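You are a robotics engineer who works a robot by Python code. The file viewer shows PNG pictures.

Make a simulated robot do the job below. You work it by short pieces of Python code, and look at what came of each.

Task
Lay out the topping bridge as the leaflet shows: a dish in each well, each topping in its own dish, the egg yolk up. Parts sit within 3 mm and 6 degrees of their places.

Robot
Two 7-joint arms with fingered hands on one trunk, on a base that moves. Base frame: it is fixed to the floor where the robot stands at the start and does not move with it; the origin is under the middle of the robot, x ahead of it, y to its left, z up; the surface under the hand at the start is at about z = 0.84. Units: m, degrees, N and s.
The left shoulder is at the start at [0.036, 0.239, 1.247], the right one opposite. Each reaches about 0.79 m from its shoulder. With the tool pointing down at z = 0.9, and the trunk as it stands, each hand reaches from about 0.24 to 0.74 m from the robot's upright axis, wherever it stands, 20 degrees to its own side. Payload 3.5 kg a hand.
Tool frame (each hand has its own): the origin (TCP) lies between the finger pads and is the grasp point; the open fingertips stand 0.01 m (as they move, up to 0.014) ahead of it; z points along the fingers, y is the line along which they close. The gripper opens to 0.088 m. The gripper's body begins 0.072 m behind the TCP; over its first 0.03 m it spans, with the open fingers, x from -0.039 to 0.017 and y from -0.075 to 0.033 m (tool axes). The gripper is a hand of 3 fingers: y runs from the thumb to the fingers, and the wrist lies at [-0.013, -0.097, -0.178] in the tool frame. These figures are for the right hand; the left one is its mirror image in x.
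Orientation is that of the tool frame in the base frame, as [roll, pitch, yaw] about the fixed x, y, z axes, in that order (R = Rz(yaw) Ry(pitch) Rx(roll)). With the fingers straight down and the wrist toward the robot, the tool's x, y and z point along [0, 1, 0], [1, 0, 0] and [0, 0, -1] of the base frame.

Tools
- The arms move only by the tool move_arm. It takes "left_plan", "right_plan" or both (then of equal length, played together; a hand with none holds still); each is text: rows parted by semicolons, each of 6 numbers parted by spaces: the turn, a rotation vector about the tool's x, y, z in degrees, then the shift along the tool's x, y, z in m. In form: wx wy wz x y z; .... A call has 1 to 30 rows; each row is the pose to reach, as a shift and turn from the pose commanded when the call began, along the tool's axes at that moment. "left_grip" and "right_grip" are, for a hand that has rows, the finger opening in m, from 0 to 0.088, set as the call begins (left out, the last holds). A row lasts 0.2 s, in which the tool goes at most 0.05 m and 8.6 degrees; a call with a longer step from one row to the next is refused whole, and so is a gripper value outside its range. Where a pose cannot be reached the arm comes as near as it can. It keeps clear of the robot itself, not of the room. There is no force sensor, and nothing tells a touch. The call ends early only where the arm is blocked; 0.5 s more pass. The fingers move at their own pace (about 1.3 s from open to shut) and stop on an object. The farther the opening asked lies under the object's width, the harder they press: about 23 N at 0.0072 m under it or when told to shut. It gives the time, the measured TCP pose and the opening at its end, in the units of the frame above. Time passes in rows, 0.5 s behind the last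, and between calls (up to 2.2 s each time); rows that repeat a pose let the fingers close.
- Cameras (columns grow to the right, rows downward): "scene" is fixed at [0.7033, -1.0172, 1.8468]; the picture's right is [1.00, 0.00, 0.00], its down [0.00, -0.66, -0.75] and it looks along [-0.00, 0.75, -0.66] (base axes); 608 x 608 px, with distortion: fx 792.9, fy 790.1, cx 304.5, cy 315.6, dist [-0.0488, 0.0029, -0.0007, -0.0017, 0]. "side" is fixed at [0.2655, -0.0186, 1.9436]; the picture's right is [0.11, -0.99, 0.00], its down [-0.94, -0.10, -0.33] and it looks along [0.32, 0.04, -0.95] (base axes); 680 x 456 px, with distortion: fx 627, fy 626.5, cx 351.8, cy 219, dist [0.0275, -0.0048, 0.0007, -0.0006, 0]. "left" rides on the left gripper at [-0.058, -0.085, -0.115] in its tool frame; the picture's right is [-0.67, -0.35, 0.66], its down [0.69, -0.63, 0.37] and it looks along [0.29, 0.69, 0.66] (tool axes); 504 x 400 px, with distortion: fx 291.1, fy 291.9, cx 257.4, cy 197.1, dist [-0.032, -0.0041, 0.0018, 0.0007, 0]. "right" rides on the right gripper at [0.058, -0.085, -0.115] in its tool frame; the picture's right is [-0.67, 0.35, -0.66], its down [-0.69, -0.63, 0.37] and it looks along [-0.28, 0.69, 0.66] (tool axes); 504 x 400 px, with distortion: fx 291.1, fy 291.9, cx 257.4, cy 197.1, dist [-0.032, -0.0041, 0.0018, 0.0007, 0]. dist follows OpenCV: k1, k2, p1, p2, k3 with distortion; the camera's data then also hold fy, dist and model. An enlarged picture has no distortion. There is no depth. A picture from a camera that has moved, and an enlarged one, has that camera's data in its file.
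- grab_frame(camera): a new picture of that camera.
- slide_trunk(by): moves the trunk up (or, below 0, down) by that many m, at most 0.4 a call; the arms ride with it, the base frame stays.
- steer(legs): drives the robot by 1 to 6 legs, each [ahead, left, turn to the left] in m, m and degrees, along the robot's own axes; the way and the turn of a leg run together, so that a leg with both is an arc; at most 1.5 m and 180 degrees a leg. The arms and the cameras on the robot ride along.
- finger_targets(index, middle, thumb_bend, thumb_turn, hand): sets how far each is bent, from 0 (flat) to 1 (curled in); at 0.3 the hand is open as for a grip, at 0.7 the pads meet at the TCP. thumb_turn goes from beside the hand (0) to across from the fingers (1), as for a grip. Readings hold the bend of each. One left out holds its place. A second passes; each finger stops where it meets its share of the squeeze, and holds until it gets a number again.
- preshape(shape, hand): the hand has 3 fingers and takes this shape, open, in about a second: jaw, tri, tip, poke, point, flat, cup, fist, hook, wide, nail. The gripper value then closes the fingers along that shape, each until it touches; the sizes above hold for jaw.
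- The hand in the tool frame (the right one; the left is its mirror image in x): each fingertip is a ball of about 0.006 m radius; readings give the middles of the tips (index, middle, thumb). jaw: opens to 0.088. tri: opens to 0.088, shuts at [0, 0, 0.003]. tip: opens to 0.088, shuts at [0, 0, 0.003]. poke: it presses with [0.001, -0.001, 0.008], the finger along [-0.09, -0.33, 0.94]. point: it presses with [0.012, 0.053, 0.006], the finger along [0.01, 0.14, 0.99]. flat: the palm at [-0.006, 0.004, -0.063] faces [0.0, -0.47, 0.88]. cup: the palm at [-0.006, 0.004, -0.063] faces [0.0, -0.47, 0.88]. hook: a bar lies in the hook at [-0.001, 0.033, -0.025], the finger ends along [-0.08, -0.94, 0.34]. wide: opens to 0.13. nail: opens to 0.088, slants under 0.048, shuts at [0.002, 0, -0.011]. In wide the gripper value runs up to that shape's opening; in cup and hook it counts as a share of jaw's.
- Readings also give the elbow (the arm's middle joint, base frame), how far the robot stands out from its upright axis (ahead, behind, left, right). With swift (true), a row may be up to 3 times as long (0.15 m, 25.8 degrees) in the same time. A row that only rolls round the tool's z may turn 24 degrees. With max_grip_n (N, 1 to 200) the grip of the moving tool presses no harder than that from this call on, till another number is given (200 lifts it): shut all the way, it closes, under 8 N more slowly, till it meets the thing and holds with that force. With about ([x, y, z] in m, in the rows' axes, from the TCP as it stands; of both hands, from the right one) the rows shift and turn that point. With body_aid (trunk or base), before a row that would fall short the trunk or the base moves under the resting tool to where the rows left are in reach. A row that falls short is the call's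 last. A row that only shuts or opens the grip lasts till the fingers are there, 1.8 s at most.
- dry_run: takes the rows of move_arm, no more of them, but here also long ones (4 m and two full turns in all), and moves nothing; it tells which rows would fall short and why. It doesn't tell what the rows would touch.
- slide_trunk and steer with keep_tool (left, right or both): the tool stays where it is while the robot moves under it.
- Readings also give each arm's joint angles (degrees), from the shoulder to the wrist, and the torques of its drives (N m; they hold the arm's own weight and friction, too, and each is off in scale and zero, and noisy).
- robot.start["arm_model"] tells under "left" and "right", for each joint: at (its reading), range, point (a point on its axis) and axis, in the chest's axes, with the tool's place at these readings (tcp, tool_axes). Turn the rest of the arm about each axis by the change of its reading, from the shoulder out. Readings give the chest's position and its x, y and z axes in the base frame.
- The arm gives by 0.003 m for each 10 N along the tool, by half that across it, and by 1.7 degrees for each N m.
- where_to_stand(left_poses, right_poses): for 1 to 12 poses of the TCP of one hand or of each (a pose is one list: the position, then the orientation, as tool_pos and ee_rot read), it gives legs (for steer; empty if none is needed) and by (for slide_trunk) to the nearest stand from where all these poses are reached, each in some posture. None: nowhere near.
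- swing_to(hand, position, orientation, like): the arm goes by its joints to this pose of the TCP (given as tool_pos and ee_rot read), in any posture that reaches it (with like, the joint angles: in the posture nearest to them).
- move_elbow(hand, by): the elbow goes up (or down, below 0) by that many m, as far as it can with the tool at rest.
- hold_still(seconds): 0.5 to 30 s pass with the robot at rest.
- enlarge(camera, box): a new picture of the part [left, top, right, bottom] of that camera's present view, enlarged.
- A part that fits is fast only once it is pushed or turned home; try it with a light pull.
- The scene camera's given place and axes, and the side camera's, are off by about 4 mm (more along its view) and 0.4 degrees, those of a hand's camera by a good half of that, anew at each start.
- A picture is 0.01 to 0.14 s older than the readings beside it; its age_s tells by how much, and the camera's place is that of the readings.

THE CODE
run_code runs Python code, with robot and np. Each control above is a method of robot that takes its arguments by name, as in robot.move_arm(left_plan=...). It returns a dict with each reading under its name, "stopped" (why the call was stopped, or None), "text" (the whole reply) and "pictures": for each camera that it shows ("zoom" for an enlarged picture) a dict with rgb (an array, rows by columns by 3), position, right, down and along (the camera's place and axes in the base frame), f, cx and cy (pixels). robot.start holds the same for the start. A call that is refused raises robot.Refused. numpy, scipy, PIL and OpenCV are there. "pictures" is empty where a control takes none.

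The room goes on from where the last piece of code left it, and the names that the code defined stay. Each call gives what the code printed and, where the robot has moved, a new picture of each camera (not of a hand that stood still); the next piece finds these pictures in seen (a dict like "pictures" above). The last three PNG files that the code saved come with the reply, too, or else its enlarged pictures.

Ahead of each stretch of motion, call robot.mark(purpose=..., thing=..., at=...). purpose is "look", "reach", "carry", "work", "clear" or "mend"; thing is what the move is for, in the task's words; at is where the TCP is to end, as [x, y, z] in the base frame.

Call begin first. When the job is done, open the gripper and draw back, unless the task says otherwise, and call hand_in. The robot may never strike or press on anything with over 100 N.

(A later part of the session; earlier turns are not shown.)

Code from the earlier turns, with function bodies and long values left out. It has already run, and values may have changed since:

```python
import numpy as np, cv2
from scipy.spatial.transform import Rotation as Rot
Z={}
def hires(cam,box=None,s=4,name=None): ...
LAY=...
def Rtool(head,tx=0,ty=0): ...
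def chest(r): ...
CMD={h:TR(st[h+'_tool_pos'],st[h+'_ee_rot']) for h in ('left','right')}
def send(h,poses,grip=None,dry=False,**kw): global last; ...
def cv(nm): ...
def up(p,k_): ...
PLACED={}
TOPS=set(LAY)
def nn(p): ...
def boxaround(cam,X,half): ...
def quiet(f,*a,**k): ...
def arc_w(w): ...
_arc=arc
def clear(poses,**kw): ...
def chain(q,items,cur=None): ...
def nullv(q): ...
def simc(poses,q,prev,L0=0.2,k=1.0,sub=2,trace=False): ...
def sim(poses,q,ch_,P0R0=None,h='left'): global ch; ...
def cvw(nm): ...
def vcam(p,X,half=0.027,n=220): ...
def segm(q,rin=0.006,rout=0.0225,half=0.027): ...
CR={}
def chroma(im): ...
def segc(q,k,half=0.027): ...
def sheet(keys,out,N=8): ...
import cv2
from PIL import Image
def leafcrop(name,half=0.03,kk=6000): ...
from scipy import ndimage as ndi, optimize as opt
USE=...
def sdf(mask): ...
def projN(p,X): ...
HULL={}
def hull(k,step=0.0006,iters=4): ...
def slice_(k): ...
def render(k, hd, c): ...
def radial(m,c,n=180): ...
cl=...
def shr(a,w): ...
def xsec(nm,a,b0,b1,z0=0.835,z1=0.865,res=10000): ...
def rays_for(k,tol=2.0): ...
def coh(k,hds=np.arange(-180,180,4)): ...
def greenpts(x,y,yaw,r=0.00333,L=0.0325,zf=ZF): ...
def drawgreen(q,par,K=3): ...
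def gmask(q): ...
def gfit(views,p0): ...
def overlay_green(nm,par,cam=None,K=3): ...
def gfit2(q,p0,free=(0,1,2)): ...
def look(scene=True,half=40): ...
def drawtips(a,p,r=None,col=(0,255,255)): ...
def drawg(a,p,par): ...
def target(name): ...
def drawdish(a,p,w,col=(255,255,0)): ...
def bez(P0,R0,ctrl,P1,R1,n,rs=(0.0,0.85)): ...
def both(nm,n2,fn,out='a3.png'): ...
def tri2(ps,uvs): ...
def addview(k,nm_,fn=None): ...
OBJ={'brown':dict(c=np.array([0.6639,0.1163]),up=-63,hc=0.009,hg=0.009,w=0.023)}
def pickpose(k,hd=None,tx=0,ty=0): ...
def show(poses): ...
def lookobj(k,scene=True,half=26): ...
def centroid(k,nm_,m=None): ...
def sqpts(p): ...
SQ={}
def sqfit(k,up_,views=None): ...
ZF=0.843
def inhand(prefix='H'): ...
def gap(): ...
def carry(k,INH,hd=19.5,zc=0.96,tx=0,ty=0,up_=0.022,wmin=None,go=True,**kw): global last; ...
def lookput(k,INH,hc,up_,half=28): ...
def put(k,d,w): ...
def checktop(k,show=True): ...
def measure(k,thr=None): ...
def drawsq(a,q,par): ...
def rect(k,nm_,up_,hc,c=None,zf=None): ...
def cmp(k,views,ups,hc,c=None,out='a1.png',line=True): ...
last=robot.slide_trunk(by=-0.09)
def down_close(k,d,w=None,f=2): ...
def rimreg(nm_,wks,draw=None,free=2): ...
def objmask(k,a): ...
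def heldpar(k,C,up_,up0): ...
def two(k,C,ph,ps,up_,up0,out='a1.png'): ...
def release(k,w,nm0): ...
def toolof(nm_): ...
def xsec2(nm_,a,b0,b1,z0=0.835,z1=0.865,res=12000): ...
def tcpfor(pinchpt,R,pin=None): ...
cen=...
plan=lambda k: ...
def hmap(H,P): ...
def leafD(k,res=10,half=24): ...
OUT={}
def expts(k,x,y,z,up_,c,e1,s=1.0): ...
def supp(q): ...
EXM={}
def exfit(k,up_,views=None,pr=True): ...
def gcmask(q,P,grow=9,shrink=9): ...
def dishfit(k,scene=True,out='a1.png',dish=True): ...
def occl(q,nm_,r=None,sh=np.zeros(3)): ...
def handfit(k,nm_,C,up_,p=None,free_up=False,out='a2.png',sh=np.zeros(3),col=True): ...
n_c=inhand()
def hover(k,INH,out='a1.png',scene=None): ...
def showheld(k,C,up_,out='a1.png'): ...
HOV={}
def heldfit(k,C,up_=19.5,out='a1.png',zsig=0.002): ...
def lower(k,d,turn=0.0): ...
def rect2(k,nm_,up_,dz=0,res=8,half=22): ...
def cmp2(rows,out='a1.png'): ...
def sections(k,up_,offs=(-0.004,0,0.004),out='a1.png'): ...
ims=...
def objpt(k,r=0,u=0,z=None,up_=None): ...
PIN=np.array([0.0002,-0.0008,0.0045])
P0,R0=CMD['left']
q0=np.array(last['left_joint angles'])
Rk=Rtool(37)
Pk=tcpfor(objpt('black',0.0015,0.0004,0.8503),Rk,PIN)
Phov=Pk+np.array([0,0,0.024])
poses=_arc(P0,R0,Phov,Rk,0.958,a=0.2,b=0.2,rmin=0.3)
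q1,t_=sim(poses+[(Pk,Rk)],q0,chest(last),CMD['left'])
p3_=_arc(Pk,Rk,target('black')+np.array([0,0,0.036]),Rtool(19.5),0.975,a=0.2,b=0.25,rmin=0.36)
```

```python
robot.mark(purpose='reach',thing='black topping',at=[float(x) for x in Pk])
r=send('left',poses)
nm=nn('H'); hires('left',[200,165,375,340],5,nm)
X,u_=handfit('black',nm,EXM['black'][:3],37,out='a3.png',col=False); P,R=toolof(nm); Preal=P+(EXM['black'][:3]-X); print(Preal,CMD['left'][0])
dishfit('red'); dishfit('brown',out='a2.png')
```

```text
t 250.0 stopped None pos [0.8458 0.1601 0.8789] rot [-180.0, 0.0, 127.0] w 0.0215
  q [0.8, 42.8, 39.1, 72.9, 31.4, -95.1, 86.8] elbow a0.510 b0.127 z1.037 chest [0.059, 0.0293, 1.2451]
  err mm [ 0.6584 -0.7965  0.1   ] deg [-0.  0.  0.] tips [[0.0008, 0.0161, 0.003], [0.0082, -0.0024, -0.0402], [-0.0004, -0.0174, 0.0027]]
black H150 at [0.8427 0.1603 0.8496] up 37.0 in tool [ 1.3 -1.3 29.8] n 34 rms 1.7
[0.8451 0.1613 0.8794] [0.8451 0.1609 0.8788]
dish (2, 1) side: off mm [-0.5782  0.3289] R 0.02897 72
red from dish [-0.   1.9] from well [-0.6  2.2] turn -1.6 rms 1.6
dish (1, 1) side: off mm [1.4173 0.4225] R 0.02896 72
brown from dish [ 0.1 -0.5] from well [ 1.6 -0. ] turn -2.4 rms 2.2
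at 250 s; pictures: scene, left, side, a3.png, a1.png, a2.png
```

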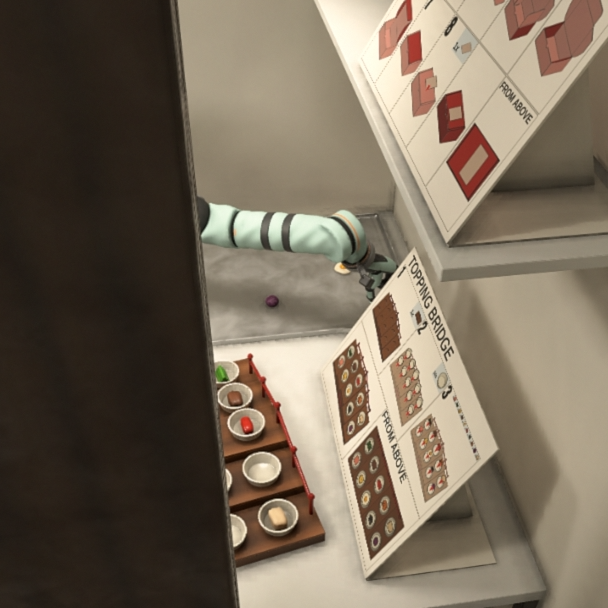

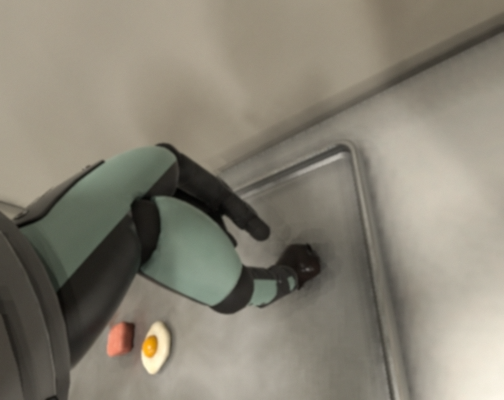

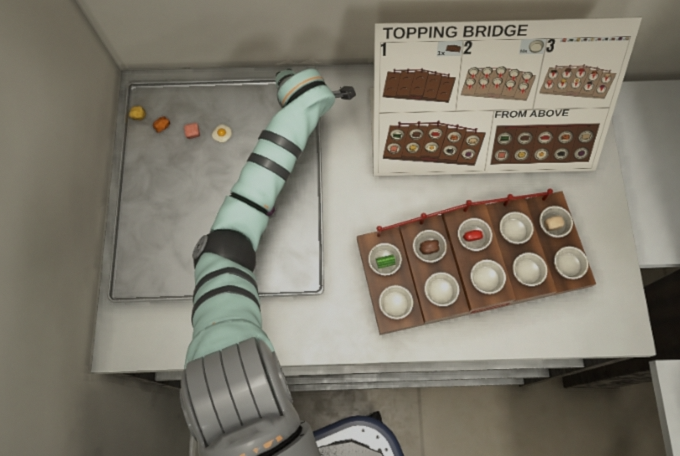

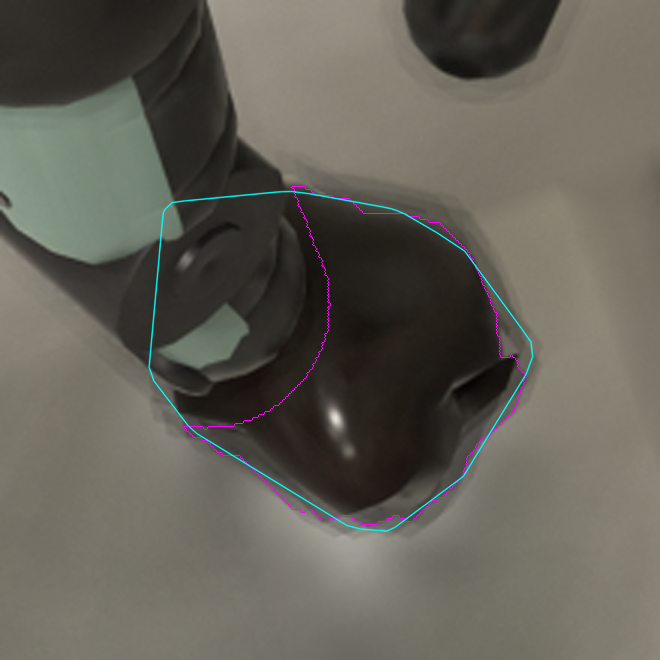

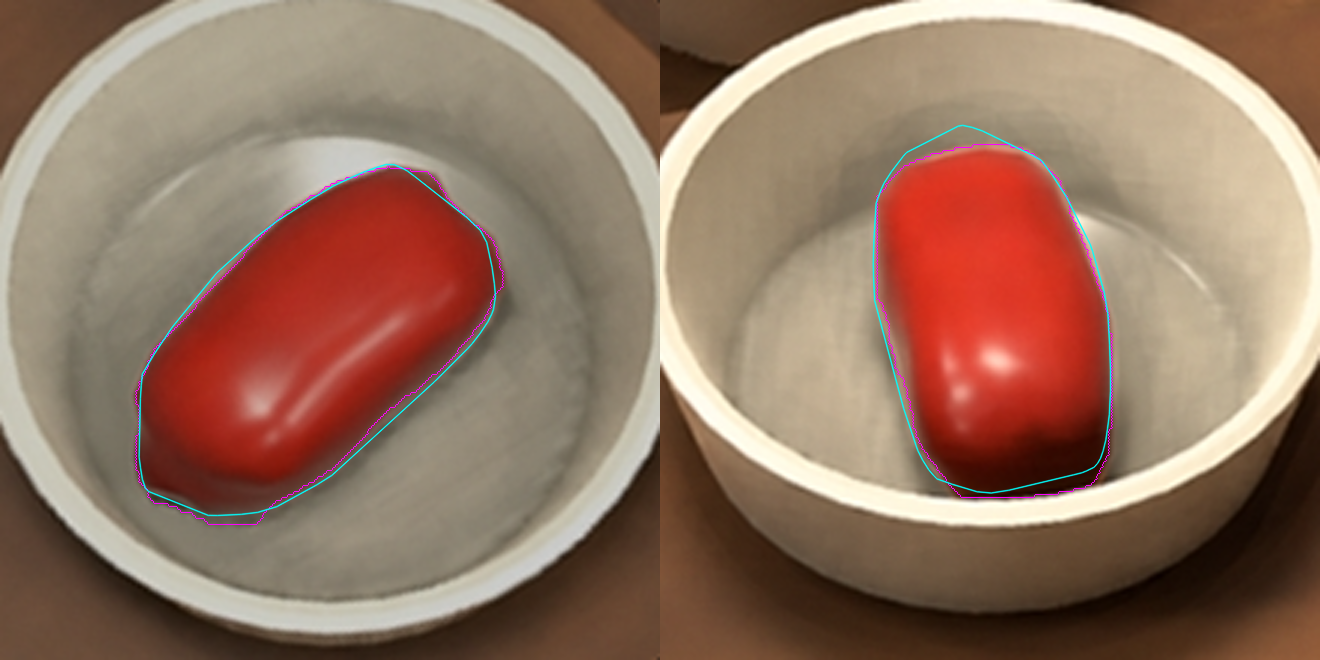

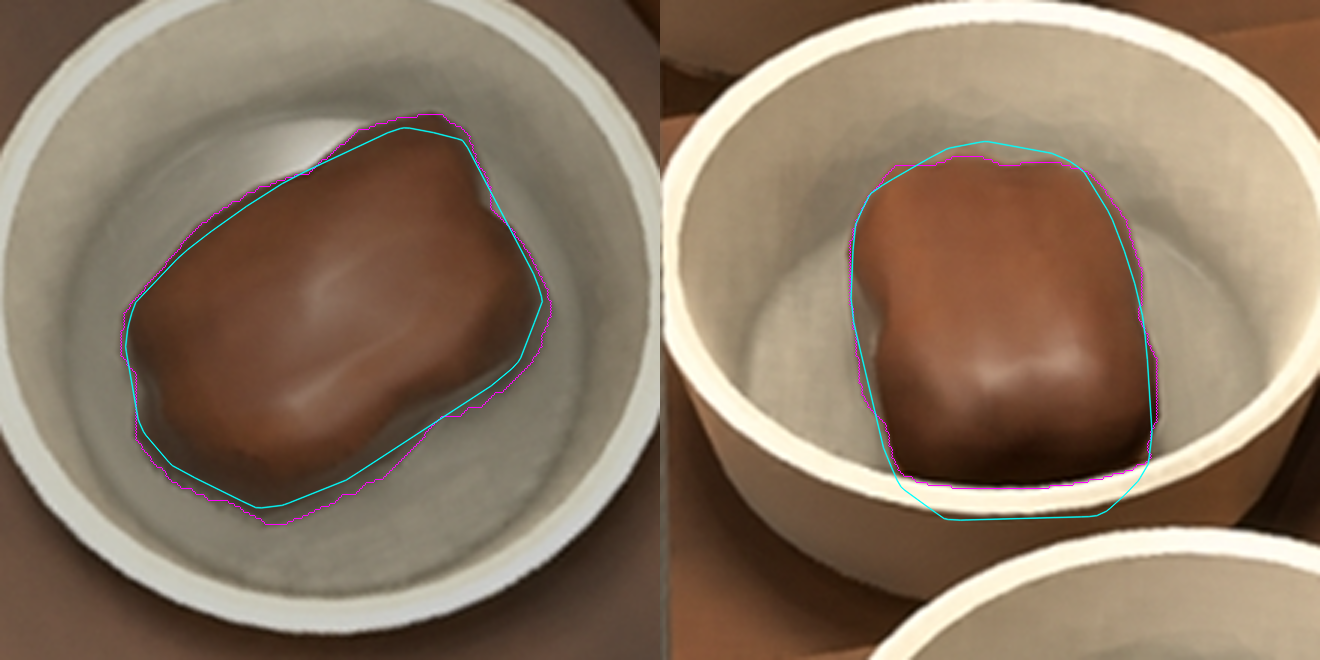

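```python
n_a,n_b=down_close('black',[0,-0.0002,-0.0242],0.033)
X0,_=handfit('black',n_a,EXM['black'][:3],37,out='a3.png',col=False)
X,u_=handfit('black',n_b,EXM['black'][:3],37,out='a1.png',col=False)
```

```text
t 251.3 stopped None pos [0.8449 0.1609 0.8556] rot [-179.8, 0.1, 126.9] w 0.0325
  q [0.9, 42.2, 37.2, 69.5, 29.0, -90.1, 86.6] elbow a0.509 b0.127 z1.033 chest [0.0589, 0.0293, 1.2451]
  err mm [-0.2416  0.2035  1.    ] deg [-0.2001  0.0997 -0.1002] tips [[-0.0008, 0.0218, 0.0026], [0.0082, -0.0024, -0.0402], [0.0, -0.0228, 0.0019]]
t 252.6 stopped None pos [0.845  0.1608 0.8556] rot [-179.8, 0.1, 126.9] w 0.0232
  q [0.9, 42.2, 37.2, 69.5, 29.1, -90.1, 86.6] elbow a0.509 b0.127 z1.033 chest [0.059, 0.0293, 1.2451]
  err mm [-0.1416  0.1035  1.    ] deg [-0.2001  0.0997 -0.1002] tips [[0.0, 0.018, 0.0029], [0.0081, -0.0029, -0.0421], [0.0002, -0.0172, 0.0027]]
gap 0.0232
H157 H158
black H157 at [0.844  0.1614 0.8496] up 37.0 in tool [ 1.2 -0.6  6.7] n 36 rms 3.4
black H158 at [0.8455 0.1644 0.8496] up 37.0 in tool [2.9 2.4 6.7] n 35 rms 2.0
at 253 s; pictures: scene, left, side, a2.png, a3.png, a1.png
```

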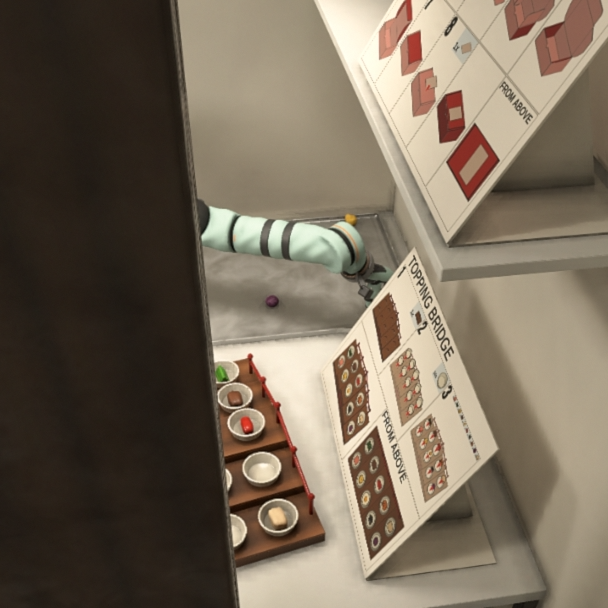

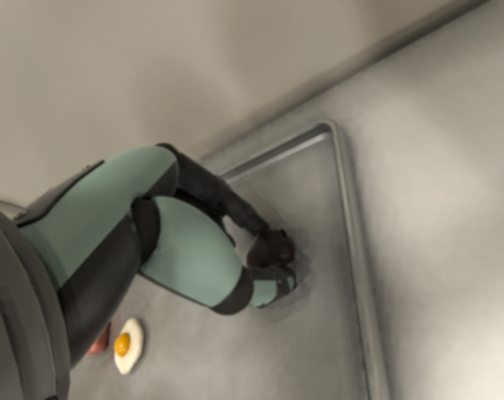

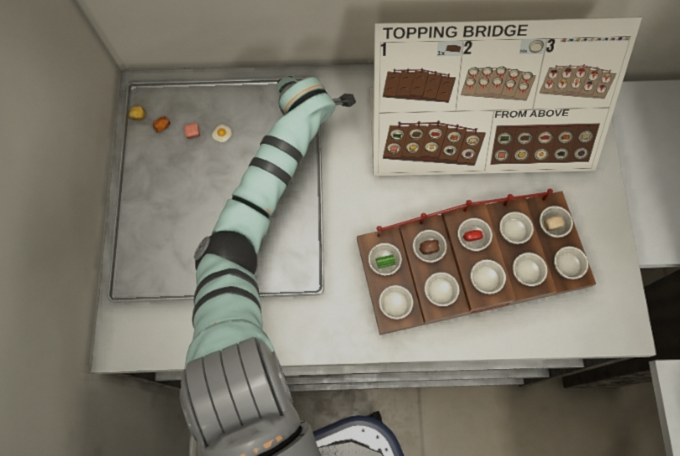

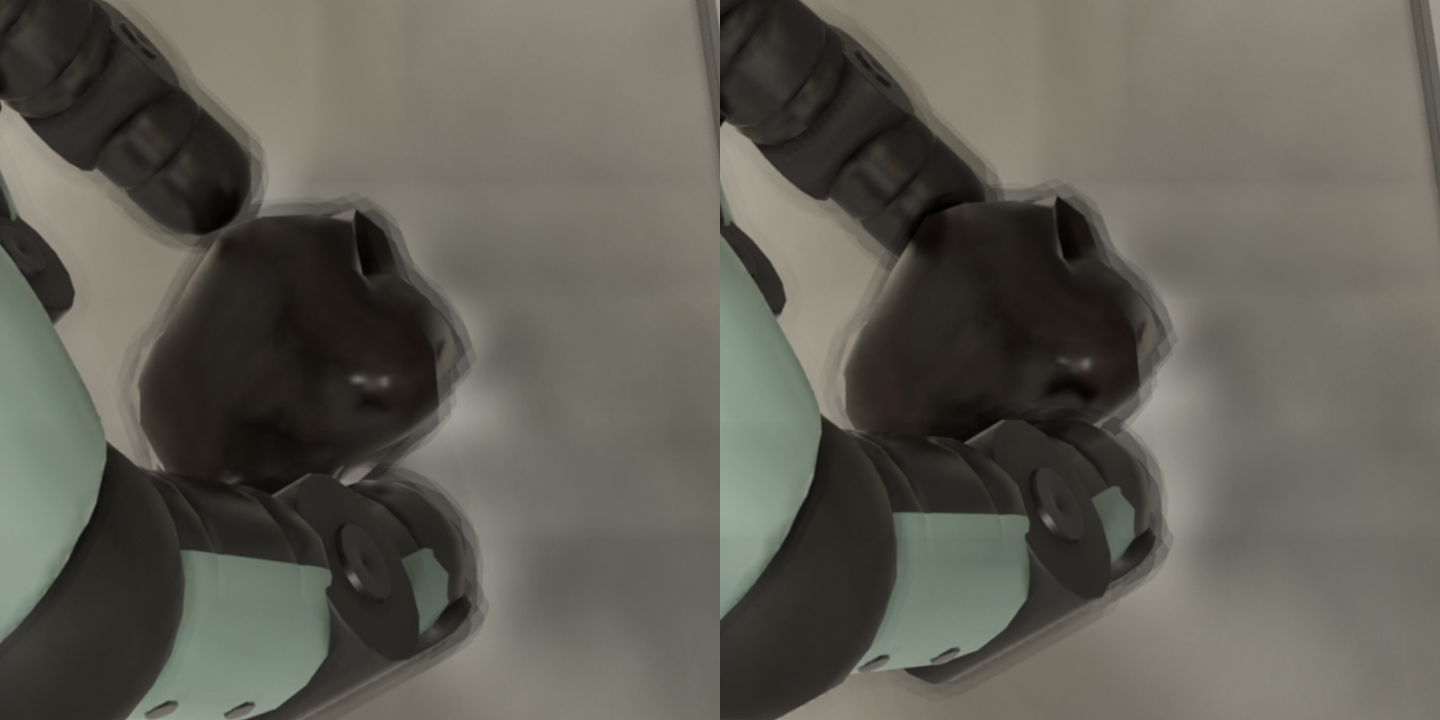

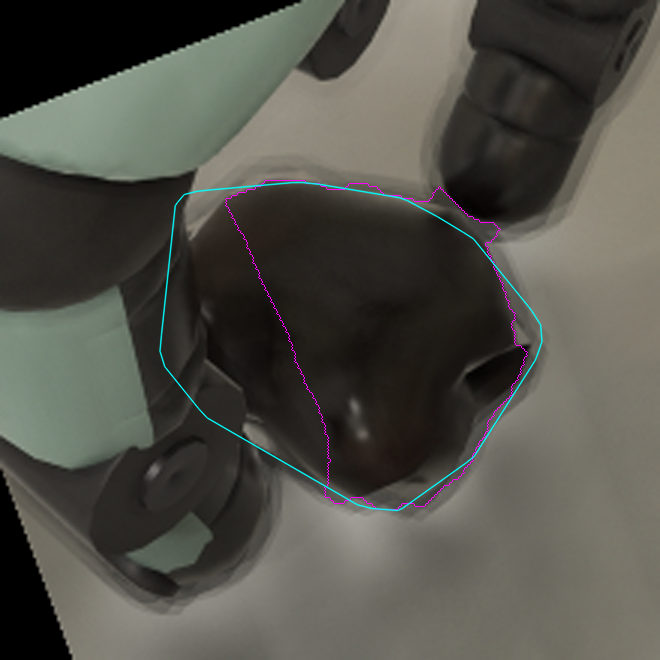

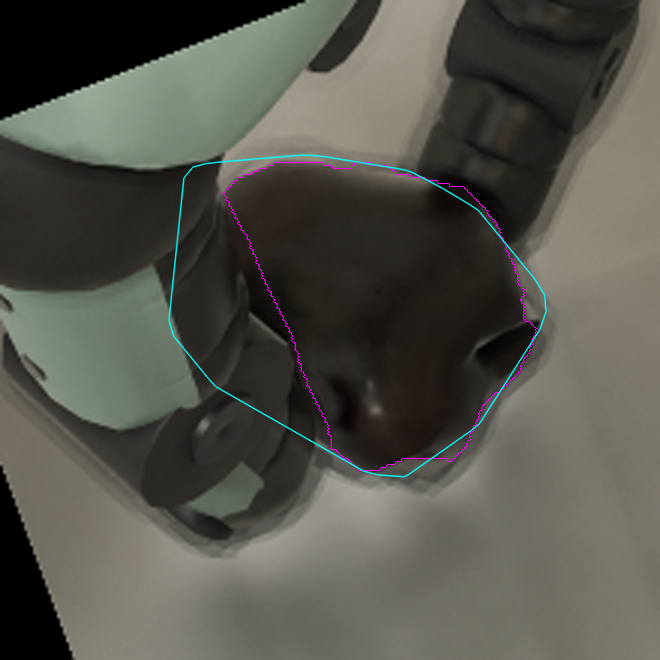

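```python
def carry2(k,INH,off,hd=19.5,zc=0.97,tx=0,ty=0,wmin=None,go=True,**kw):
    Tg=target(k); Rp=Rtool(hd,tx,ty); Ph=Tg-Rp@INH+np.array(off); P0,R0=CMD['left']
    pre=[(P0+np.array([0,0,z]),R0) for z in (0.004,0.012)]
    a=dict(a=0.15,b=0.05,rmin=0.3); a.update(kw)
    poses=_arc(pre[-1][0],R0,Ph,Rp,zc,**a); TOPS.discard(k); q0=np.array(last['left_joint angles'])
    print(len(poses),clear(pre+poses,w=0.024,q=q0)); print(sim(pre+poses,q0,chest(last),CMD['left'])[1])
    if not go: return pre,poses
    robot.mark(purpose='carry',thing=k+' topping',at=[float(x) for x in Tg-Rp@INH+np.array([0,0,0.008])])
    g0=gap(); send('left',pre); print('gap',g0,gap())
    if gap()<wmin: print('SLIP'); return None
    send('left',poses); print('gap',gap()); return poses
def hover2(k,INH,wks,out='a1.png',up_=19.5):
    nm=nn('H'); hires('left',[170,100,470,400],4,nm); ph,sh=rimreg(nm,wks,free=3); P,R=toolof(nm); m=EXM[k]
    C=P+sh+R@INH+np.array([0,0,m[2]-ZF]); n2=nn('sc'); hires('scene',boxaround('scene',C,26),6,n2)
    HOV.update(nm=nm,n2=n2,ps=[ph,cv(n2)],sh=sh,C=C); showheld(k,C,up_,out); print(nm,n2); return C
INH=np.array([0.0017,0.0005,0.0128])
pre,poses=carry2('black',INH,[0.036,0.015,0.042],zc=0.972,rmin=0.36,go=False); show(poses)
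```

```text
18 [('table', 0.0056, 0.0), ('post', 0.0118, 15.3), ('leaflet', 0.0155, 9.0), ('rail', 0.0216, 15.3), ('W30', 0.0297, 19.0)]
q 35 4 7 85 16 -138 120 | E a0.37 b-0.11 z1.01 | zmin 0.989 bmax 0.127 err 0.0000 margin 20(j6) rows 20
[0.8451 0.1607 0.8731] 37.0
[0.8451 0.1607 0.8873] 37.0
[0.8439 0.1578 0.9091] 36.9
[0.8357 0.14   0.931 ] 36.4
[0.8216 0.1107 0.9503] 35.4
[0.8051 0.0789 0.9634] 34.4
[0.7871 0.0461 0.9706] 33.2
[0.7681 0.013  0.972 ] 31.9
[ 0.7485 -0.0198  0.972 ] 30.6
[ 0.7288 -0.0525  0.972 ] 29.2
[ 0.709  -0.0852  0.972 ] 27.7
[ 0.6895 -0.118   0.9714] 26.3
[ 0.6703 -0.1509  0.9687] 24.8
[ 0.6515 -0.1838  0.9639] 23.3
[ 0.633  -0.2165  0.9573] 21.9
[ 0.6147 -0.2489  0.9488] 20.6
[ 0.6029 -0.2694  0.9414] 19.7
[ 0.5994 -0.2754  0.9357] 19.5
at 253 s; pictures: none, as the robot has not moved
```

```python
pre,poses=carry2('black',INH,[0.036,0.015,0.042],zc=0.978,rmin=0.36,b=0.14,bulge=-0.01,go=False)
cl=clear(pre+poses,w=0.024); assert all(d>0.013 for n_,d,_ in cl if n_ in('post','rail','leaflet')),cl
carry2('black',INH,[0.036,0.015,0.042],zc=0.978,rmin=0.36,b=0.14,bulge=-0.01,wmin=0.019)
n_c=inhand(); Image.fromarray(np.hstack([Z[n_b]['rgb'],Z[n_c]['rgb']])).save('a2.png')
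C=hover2('black',INH,[(3,0),(4,0),(4,1),(3,1)])
```

```text
19 [('leaflet', -0.0059, 9.7), ('table', 0.0056, 0.0), ('W30', 0.0297, 20.0)]
q 35 4 7 85 15 -137 119 | E a0.37 b-0.11 z1.01 | zmin 1.007 bmax 0.127 err 0.0000 margin 23(j6) rows 21
Traceback (most recent call last):
  File "code163", line 2, in <module>
    cl=clear(pre+poses,w=0.024); assert all(d>0.013 for n_,d,_ in cl if n_ in('post','rail','leaflet')),cl
                                        ~~~^^^^^^^^^^^^^^^^^^^^^^^^^^^^^^^^^^^^^^^^^^^^^^^^^^^^^^^^^^^^
AssertionError: [('leaflet', -0.0059, 9.7), ('table', 0.0056, 0.0), ('W30', 0.0297, 20.0)]
at 253 s; pictures: none, as the robot has not moved
```

```python
def bestcarry(k,INH,off,**kw):
    best=None
    for bg in (None,0,-0.02,-0.03,-0.04,-0.05,-0.06,-0.08):
        pre,poses=quiet(carry2,k,INH,off,go=False,bulge=bg,**kw); cl=clear(pre+poses,w=0.024)
        m=min([d for n_,d,_ in cl if n_ in('post','rail','leaflet')]+[0.03])
        if best is None or m>best[0]+0.002: best=(m,bg)
    print('best',best); return best
m_,bg=bestcarry('black',INH,[0.036,0.015,0.042],zc=0.978,rmin=0.36,b=0.14); assert m_>0.015
carry2('black',INH,[0.036,0.015,0.042],zc=0.978,rmin=0.36,b=0.14,bulge=bg,wmin=0.019)
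n_c=inhand(); Image.fromarray(np.hstack([Z[n_b]['rgb'],Z[n_c]['rgb']])).save('a2.png')
C=hover2('black',INH,[(3,0),(4,0),(4,1),(3,1)])
```

```text
18 [('table', 0.0056, 0.0), ('leaflet', 0.018, 8.7), ('post', 0.024, 15.0), ('W30', 0.0297, 19.0)]
q 35 4 7 85 16 -138 120 | E a0.37 b-0.11 z1.01 | zmin 0.991 bmax 0.127 err 0.0000 margin 18(j6) rows 20
19 [('leaflet', -0.0103, 8.7), ('table', 0.0056, 0.0), ('W30', 0.0297, 20.0)]
q 35 3 8 85 15 -137 119 | E a0.37 b-0.11 z1.01 | zmin 1.007 bmax 0.127 err 0.0000 margin 23(j6) rows 21
19 [('leaflet', -0.0065, 9.3), ('table', 0.0056, 0.0), ('W30', 0.0297, 20.0)]
q 35 4 7 85 15 -137 119 | E a0.37 b-0.11 z1.01 | zmin 1.007 bmax 0.127 err 0.0000 margin 22(j6) rows 21
19 [('leaflet', -0.004, 9.3), ('table', 0.0056, 0.0), ('post', 0.0285, 14.7), ('W30', 0.0297, 20.0)]
q 35 4 7 85 15 -137 120 | E a0.37 b-0.11 z1.01 | zmin 1.006 bmax 0.127 err 0.0000 margin 21(j6) rows 21
19 [('leaflet', 0.0019, 9.3), ('table', 0.0056, 0.0), ('post', 0.0263, 14.7), ('W30', 0.0297, 20.0)]
q 35 4 7 85 16 -138 120 | E a0.37 b-0.11 z1.01 | zmin 1.001 bmax 0.127 err 0.0000 margin 20(j6) rows 21
18 [('table', 0.0056, 0.0), ('leaflet', 0.0095, 8.7), ('post', 0.0258, 15.0), ('W30', 0.0297, 19.0)]
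q 35 4 7 85 16 -138 120 | E a0.37 b-0.11 z1.01 | zmin 0.996 bmax 0.127 err 0.0000 margin 19(j6) rows 20
18 [('table', 0.0056, 0.0), ('leaflet', 0.0162, 8.7), ('post', 0.0243, 15.0), ('W30', 0.0297, 19.0)]
q 35 4 7 85 16 -138 120 | E a0.37 b-0.11 z1.01 | zmin 0.992 bmax 0.127 err 0.0000 margin 18(j6) rows 20
18 [('table', 0.0056, 0.0), ('post', 0.0241, 15.0), ('leaflet', 0.0265, 0.3), ('W30', 0.0297, 19.0)]
q 35 4 7 85 16 -138 120 | E a0.37 b-0.11 z1.01 | zmin 0.983 bmax 0.127 err 0.0000 margin 16(j6) rows 20
best (0.0241, -0.08)
18 [('table', 0.0056, 0.0), ('post', 0.0241, 15.0), ('leaflet', 0.0265, 0.3), ('W30', 0.0297, 19.0)]
q 35 4 7 85 16 -138 120 | E a0.37 b-0.11 z1.01 | zmin 0.983 bmax 0.127 err 0.0000 margin 16(j6) rows 20
t 253.4 stopped None pos [0.8449 0.1604 0.8684] rot [-179.8, 0.2, 126.9] w 0.0235
  q [0.8, 42.3, 38.4, 71.4, 30.1, -92.7, 86.5] elbow a0.508 b0.127 z1.032 chest [0.0589, 0.0292, 1.2451]
  err mm [-0.2416 -0.2965  1.8   ] deg [-0.2801  0.0396 -0.1003] tips [[0.0, 0.018, 0.0029], [0.0081, -0.0029, -0.0421], [0.0002, -0.0172, 0.0027]]
gap 0.0232 0.0232
t 258.0 stopped None pos [ 0.5978 -0.2741  0.9357] rot [-179.7, 0.1, 109.6] w 0.0234
  q [35.0, 4.6, 7.3, 87.9, 18.3, -140.4, 121.3] elbow a0.371 b-0.111 z1.005 chest [0.0583, 0.026, 1.2434]
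  err mm [-1.5546  1.3435 -0.0467] deg [-0.1946  0.2492  0.0997] tips [[0.0, 0.018, 0.0029], [0.0081, -0.0029, -0.0421], [0.0002, -0.0172, 0.0027]]
gap 0.0232
rimreg H160 270 shift mm [ 0.1  -0.61 -0.23] mad 0.1
bottom-target [34.7 15.7 43.3]
H160 sc161
at 258 s; pictures: scene, left, side, a2.png, a1.png
```

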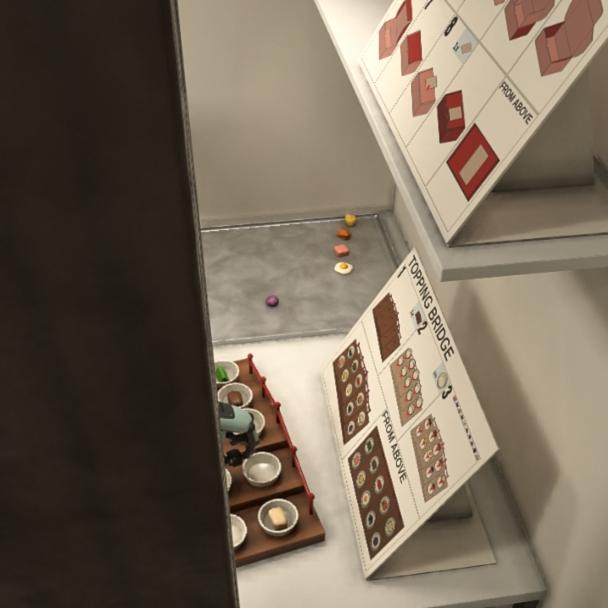

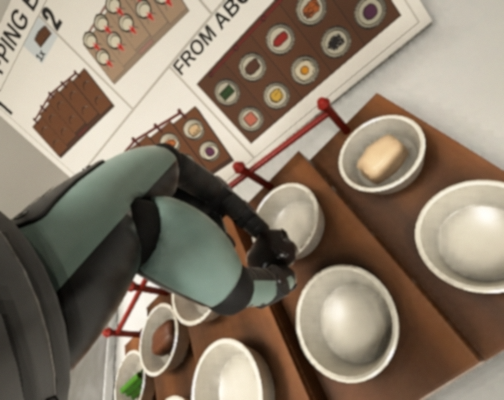

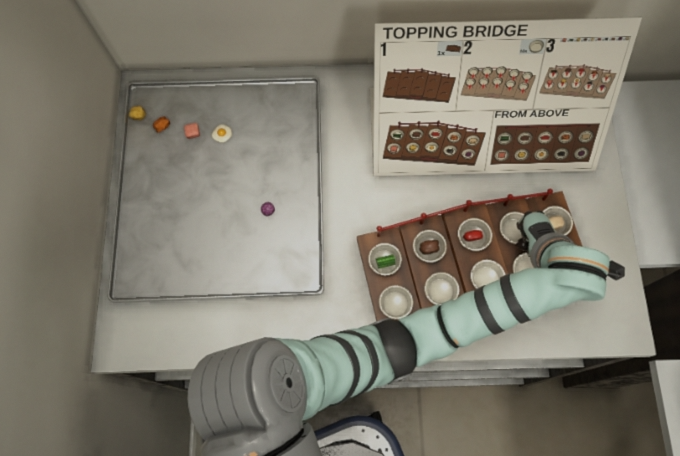

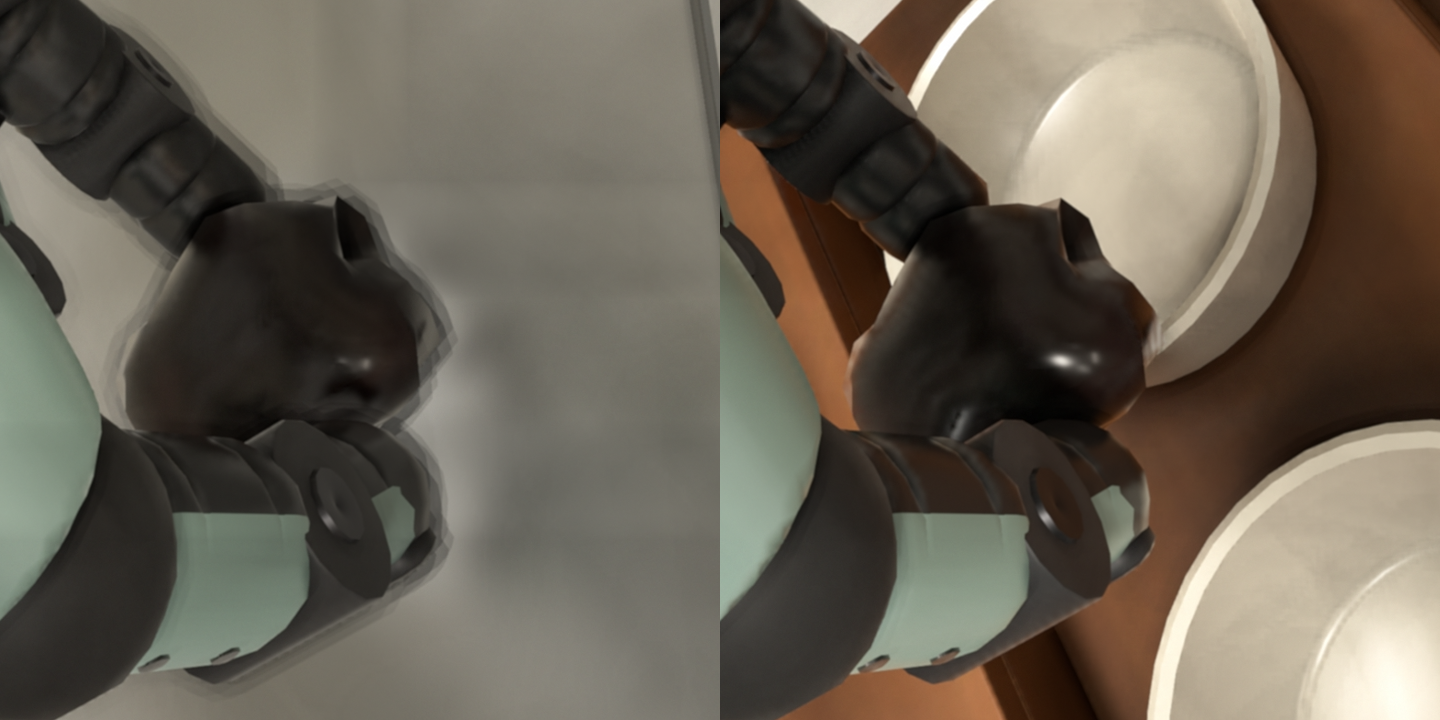

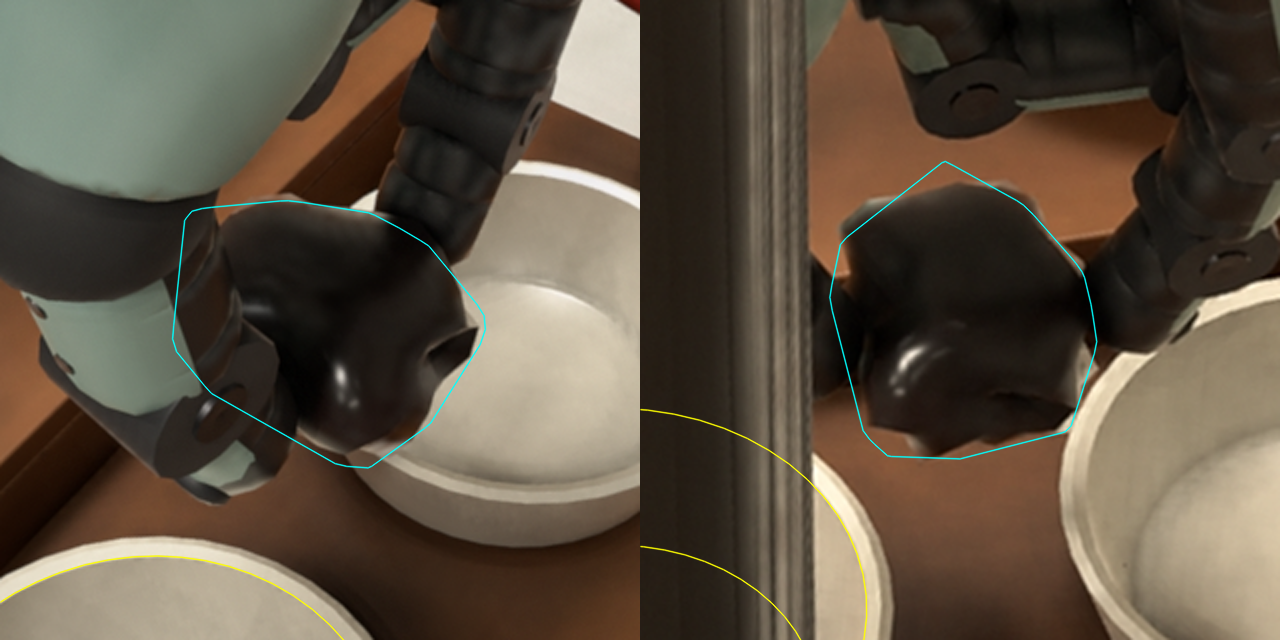

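```python
def lower2(k,d,turn=0.0,lat=(0.25,0.6,0.87,0.98,1,1,1),ver=(0.04,0.15,0.34,0.58,0.8,0.95,1.0)):
    P0,R0=CMD['left']; d=np.array(d); C=P0+R0@INH; ps=[]
    for u,s in zip(lat,ver):
        R=Rot.from_euler('z',turn*u,degrees=True).as_matrix()@R0; ps.append((C+np.r_[d[:2]*u,d[2]*s]-R@INH,R))
    send('left',ps)
    nm0=nn('H'); hires('left',[205,180,365,340],5,nm0); ph,sh=rimreg(nm0,[LAY[k]]); P,R=toolof(nm0)
    C=P+R@INH+sh; print('bottom-target',np.round((C-target(k))*1000,1),'TCP-rim',round((P[2]-PLACED[LAY[k]][2])*1000,1)); return nm0,C-target(k)
Uv=np.array([np.cos(np.radians(19.5)),np.sin(np.radians(19.5)),0])
INH=INH+np.array([0,0.0003,0]); P,R=toolof(HOV['nm']); e=P+HOV['sh']+R@INH-target('black'); want=0.0005*Uv
n0,e2=lower2('black',[want[0]-e[0]-0.0005,want[1]-e[1]+0.0004,-0.0345],-1)
if np.hypot(*(e2-want)[:2])<0.0012: nm,n2=release('black',0.027,n0)
```

```text
t 259.9 stopped None pos [ 0.5635 -0.2902  0.903 ] rot [-180.0, -0.1, 108.5] w 0.0226
  q [32.7, 2.4, 1.8, 85.0, 16.4, -136.9, 125.5] elbow a0.358 b-0.104 z0.998 chest [0.0582, 0.0259, 1.2431]
  err mm [-0.8436  0.5117  1.7533] deg [0.0948 0.0317 0.    ] tips [[-0.0006, 0.0172, 0.0031], [0.0087, -0.0032, -0.0431], [0.0002, -0.0172, 0.0027]]
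rimreg H162 53 shift mm [0.93 2.25 0.  ] mad 0.09
bottom-target [1.1 0.8 8.5] TCP-rim 4.8
t 260.7 stopped None pos [ 0.5635 -0.2902  0.903 ] rot [-179.9, -0.1, 108.5] w 0.0251
  q [32.7, 2.4, 1.8, 85.0, 16.4, -136.9, 125.5] elbow a0.358 b-0.104 z0.998 chest [0.0582, 0.0259, 1.2431]
  err mm [-0.8436  0.5117  1.7533] deg [0.0631 0.1266 0.0001] tips [[-0.0003, 0.0188, 0.0034], [0.0087, -0.0032, -0.0431], [0.0006, -0.0181, 0.0024]]
gap 0.0249
H162 H163 sc164
at 261 s; pictures: scene, left, side, a1.png, a2.png
```

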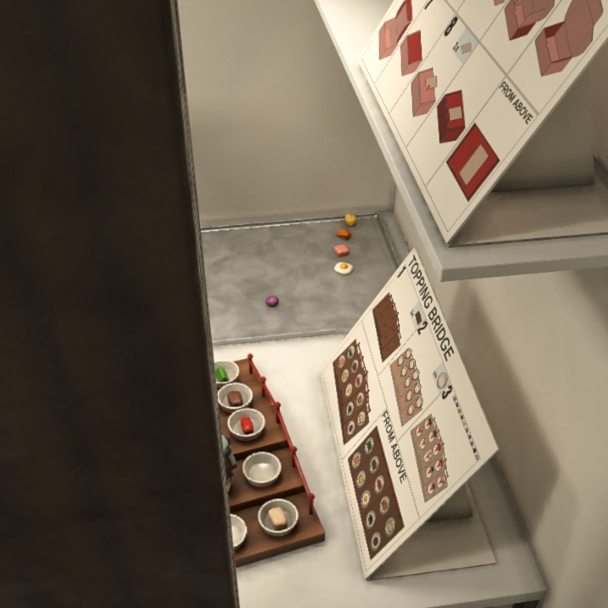

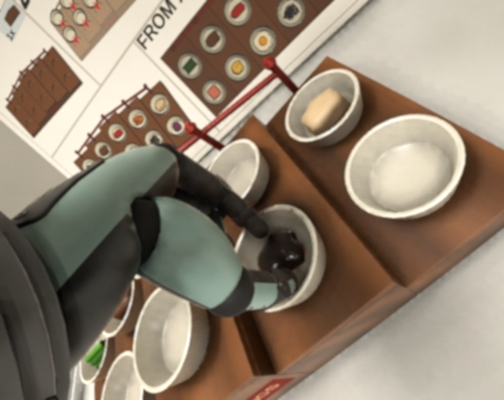

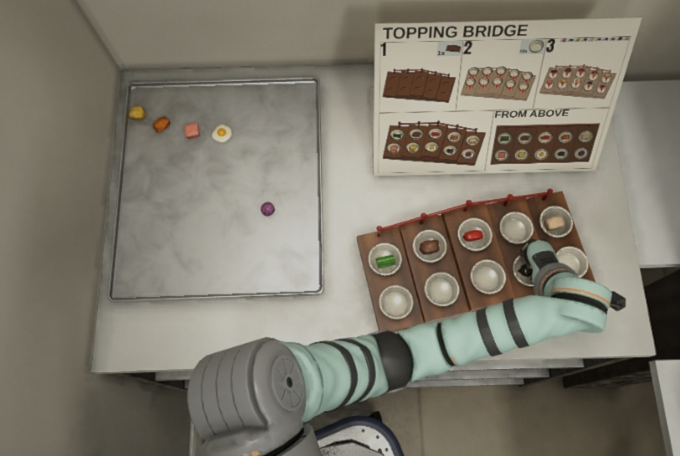

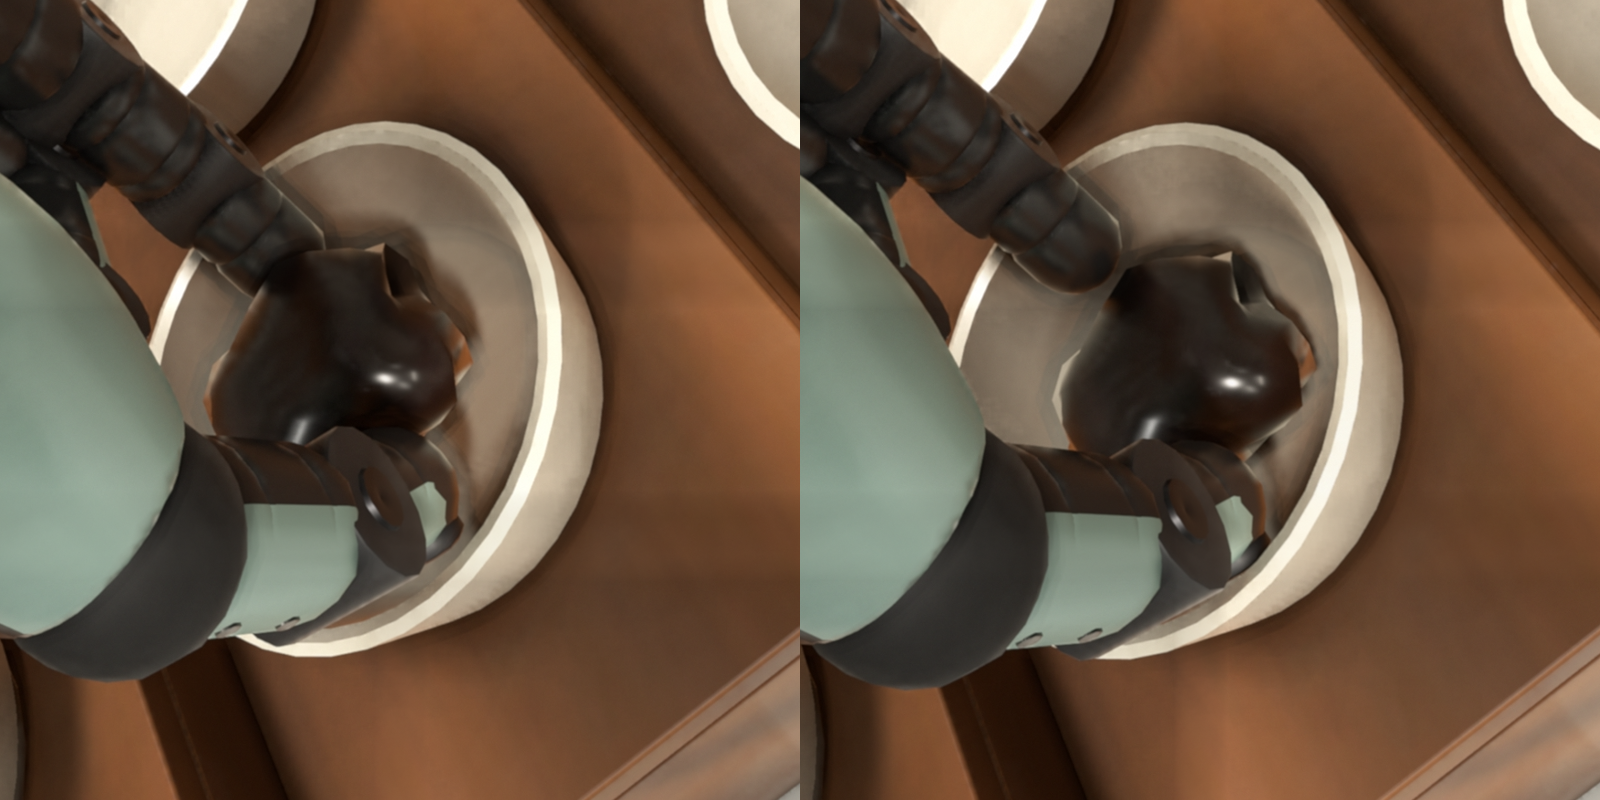

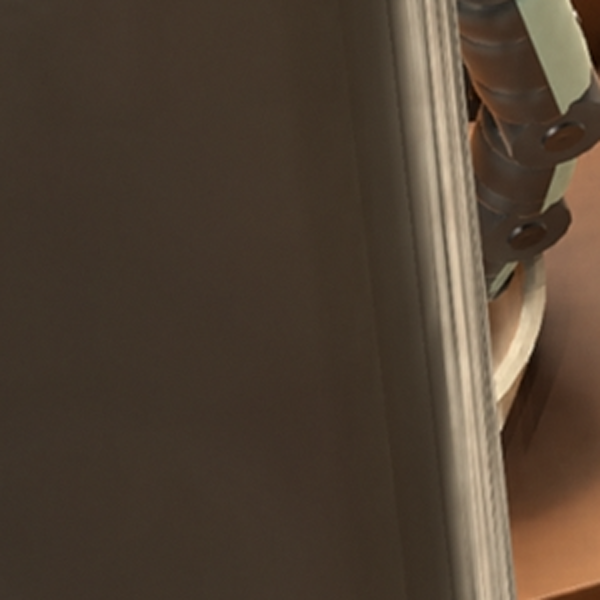

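```python
def planpick(k,hd,pt,zc,hov=0.024,ty=0,tx=0,w=0.027,pin=None,**kw):
    P0,R0=CMD['left']; q0=np.array(last['left_joint angles']); Rk=Rtool(hd,tx,ty); Pk=tcpfor(pt,Rk,PIN if pin is None else pin); Phov=Pk+np.array([0,0,hov]); best=None
    a=dict(a=0.18,b=0.2,rmin=0.34); a.update(kw)
    for bg in (None,-0.02,-0.04,-0.06,-0.08,-0.1,-0.12):
        poses=_arc(P0,R0,Phov,Rk,zc,bulge=bg,**a); cl=clear(poses[3:],w=w); m=min([d for n_,d,_ in cl if n_ in('post','rail','leaflet','wallL') or n_.startswith('W')]+[0.022])
        if best is None or m>best[0]+0.002: best=(m,bg,poses)
    poses=best[2]; print('bulge',best[1],len(poses),clear(poses+[(Pk,Rk)],w=w,q=q0)); q1,t_=sim(poses+[(Pk,Rk)],q0,chest(last),CMD['left']); print(t_)
    return poses,Pk,Rk,q1
OBJ['purple']=dict(c=EXM['purple'][:2],up=43.4,hc=0.0072,hg=0.009,w=0.026)
poses,Pk,Rk,q1=planpick('purple',43.4,objpt('purple',0,0,0.8522),0.965,hov=0.027); show(poses)
p3_=_arc(Pk,Rk,target('purple')+np.array([0.02,0.01,0.05]),Rtool(19.5),0.975,a=0.2,b=0.15,rmin=0.36)
print(sim(p3_,q1,chest(last),(Pk,Rk))[1]); print(clear(p3_,w=0.024,q=q1))
```

```text
bulge None 18 [('purple', -0.0059, 18.0), ('W30', 0.0019, 0.0), ('table', 0.0037, 18.0), ('W31', 0.0178, 0.0), ('bridge', 0.0199, 0.0), ('W20', 0.0272, 2.7), ('W21', 0.0274, 2.7)]
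q -21 12 40 119 29 -114 101 | E a0.34 b0.20 z0.97 | zmin 0.946 bmax 0.197 err 0.0000 margin 9(j6) rows 19
[ 0.5643 -0.2907  0.908 ] 18.5
[ 0.5643 -0.2907  0.9226] 18.5
[ 0.5719 -0.2684  0.9419] 19.4
[ 0.5827 -0.232   0.9517] 20.8
[ 0.5919 -0.1943  0.9582] 22.4
[ 0.5993 -0.156   0.9625] 24.1
[ 0.6051 -0.1172  0.9647] 25.9
[ 0.6095 -0.0782  0.965 ] 27.9
[ 0.613 -0.039  0.965] 30.0
[0.6161 0.0001 0.965 ] 32.3
[0.6195 0.0393 0.965 ] 34.7
[0.6236 0.0784 0.9646] 37.2
[0.6285 0.117  0.9596] 39.6
[0.6335 0.1542 0.9481] 41.8
[0.6372 0.1816 0.9275] 43.3
[0.6374 0.1831 0.905 ] 43.4
[0.6374 0.1831 0.8904] 43.4
[0.6374 0.1831 0.8837] 43.4
q 48 9 -1 58 19 -124 127 | E a0.40 b-0.16 z1.06 | zmin 0.950 bmax 0.196 err 0.0000 margin 8(j6) rows 21
[('purple', -0.007, 0.0), ('table', 0.0103, 0.0), ('post', 0.0198, 13.7), ('W40', 0.0249, 20.0), ('W41', 0.0263, 20.0), ('rail', 0.0296, 13.7)]
at 261 s; pictures: none, as the robot has not moved
```

```python
robot.mark(purpose='reach',thing='purple topping',at=[float(x) for x in Pk])
r=send('left',poses)
nm=nn('H'); hires('left',[200,165,375,340],5,nm)
X,u_=handfit('purple',nm,EXM['purple'][:3],43.4,out='a3.png',col=False); P,R=toolof(nm); Preal=P+(EXM['purple'][:3]-X); print(Preal,CMD['left'][0])
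dishfit('black')
n2=nn('sc'); hires('scene',boxaround('scene',EXM['purple'][:3]+np.array([0,0,0.015]),26),6,n2); p2=up(cv(n2),2); a=drawtips(p2['rgb'].copy(),p2); Image.fromarray(drawsq(a,p2,SQ['purple'])).save('a2.png')
```

```text
t 265.4 stopped None pos [0.6374 0.1843 0.8843] rot [-179.9, 0.0, 133.2] w 0.0267
  q [-18.6, 11.3, 45.2, 123.6, 32.6, -120.8, 99.9] elbow a0.333 b0.186 z0.969 chest [0.0578, 0.0296, 1.2446]
  err mm [0.0296 1.1661 0.6   ] deg [-0.0686  0.0728 -0.2   ] tips [[-0.0003, 0.0188, 0.0034], [0.0079, -0.0036, -0.0397], [0.0, -0.0203, 0.0021]]
purple H165 at [0.6367 0.1792 0.8502] up 43.4 in tool [-1.6 -3.  33.1] n 43 rms 2.0
[0.6378 0.1859 0.8833] [0.6374 0.1831 0.8837]
dish (3, 0) side: off mm [0.9988 0.3742] R 0.02897 72
black from dish [1.4 0.1] from well [2.4 0.5] turn -1.0 rms 2.0
at 265 s; pictures: scene, left, side, a3.png, a1.png, a2.png
```

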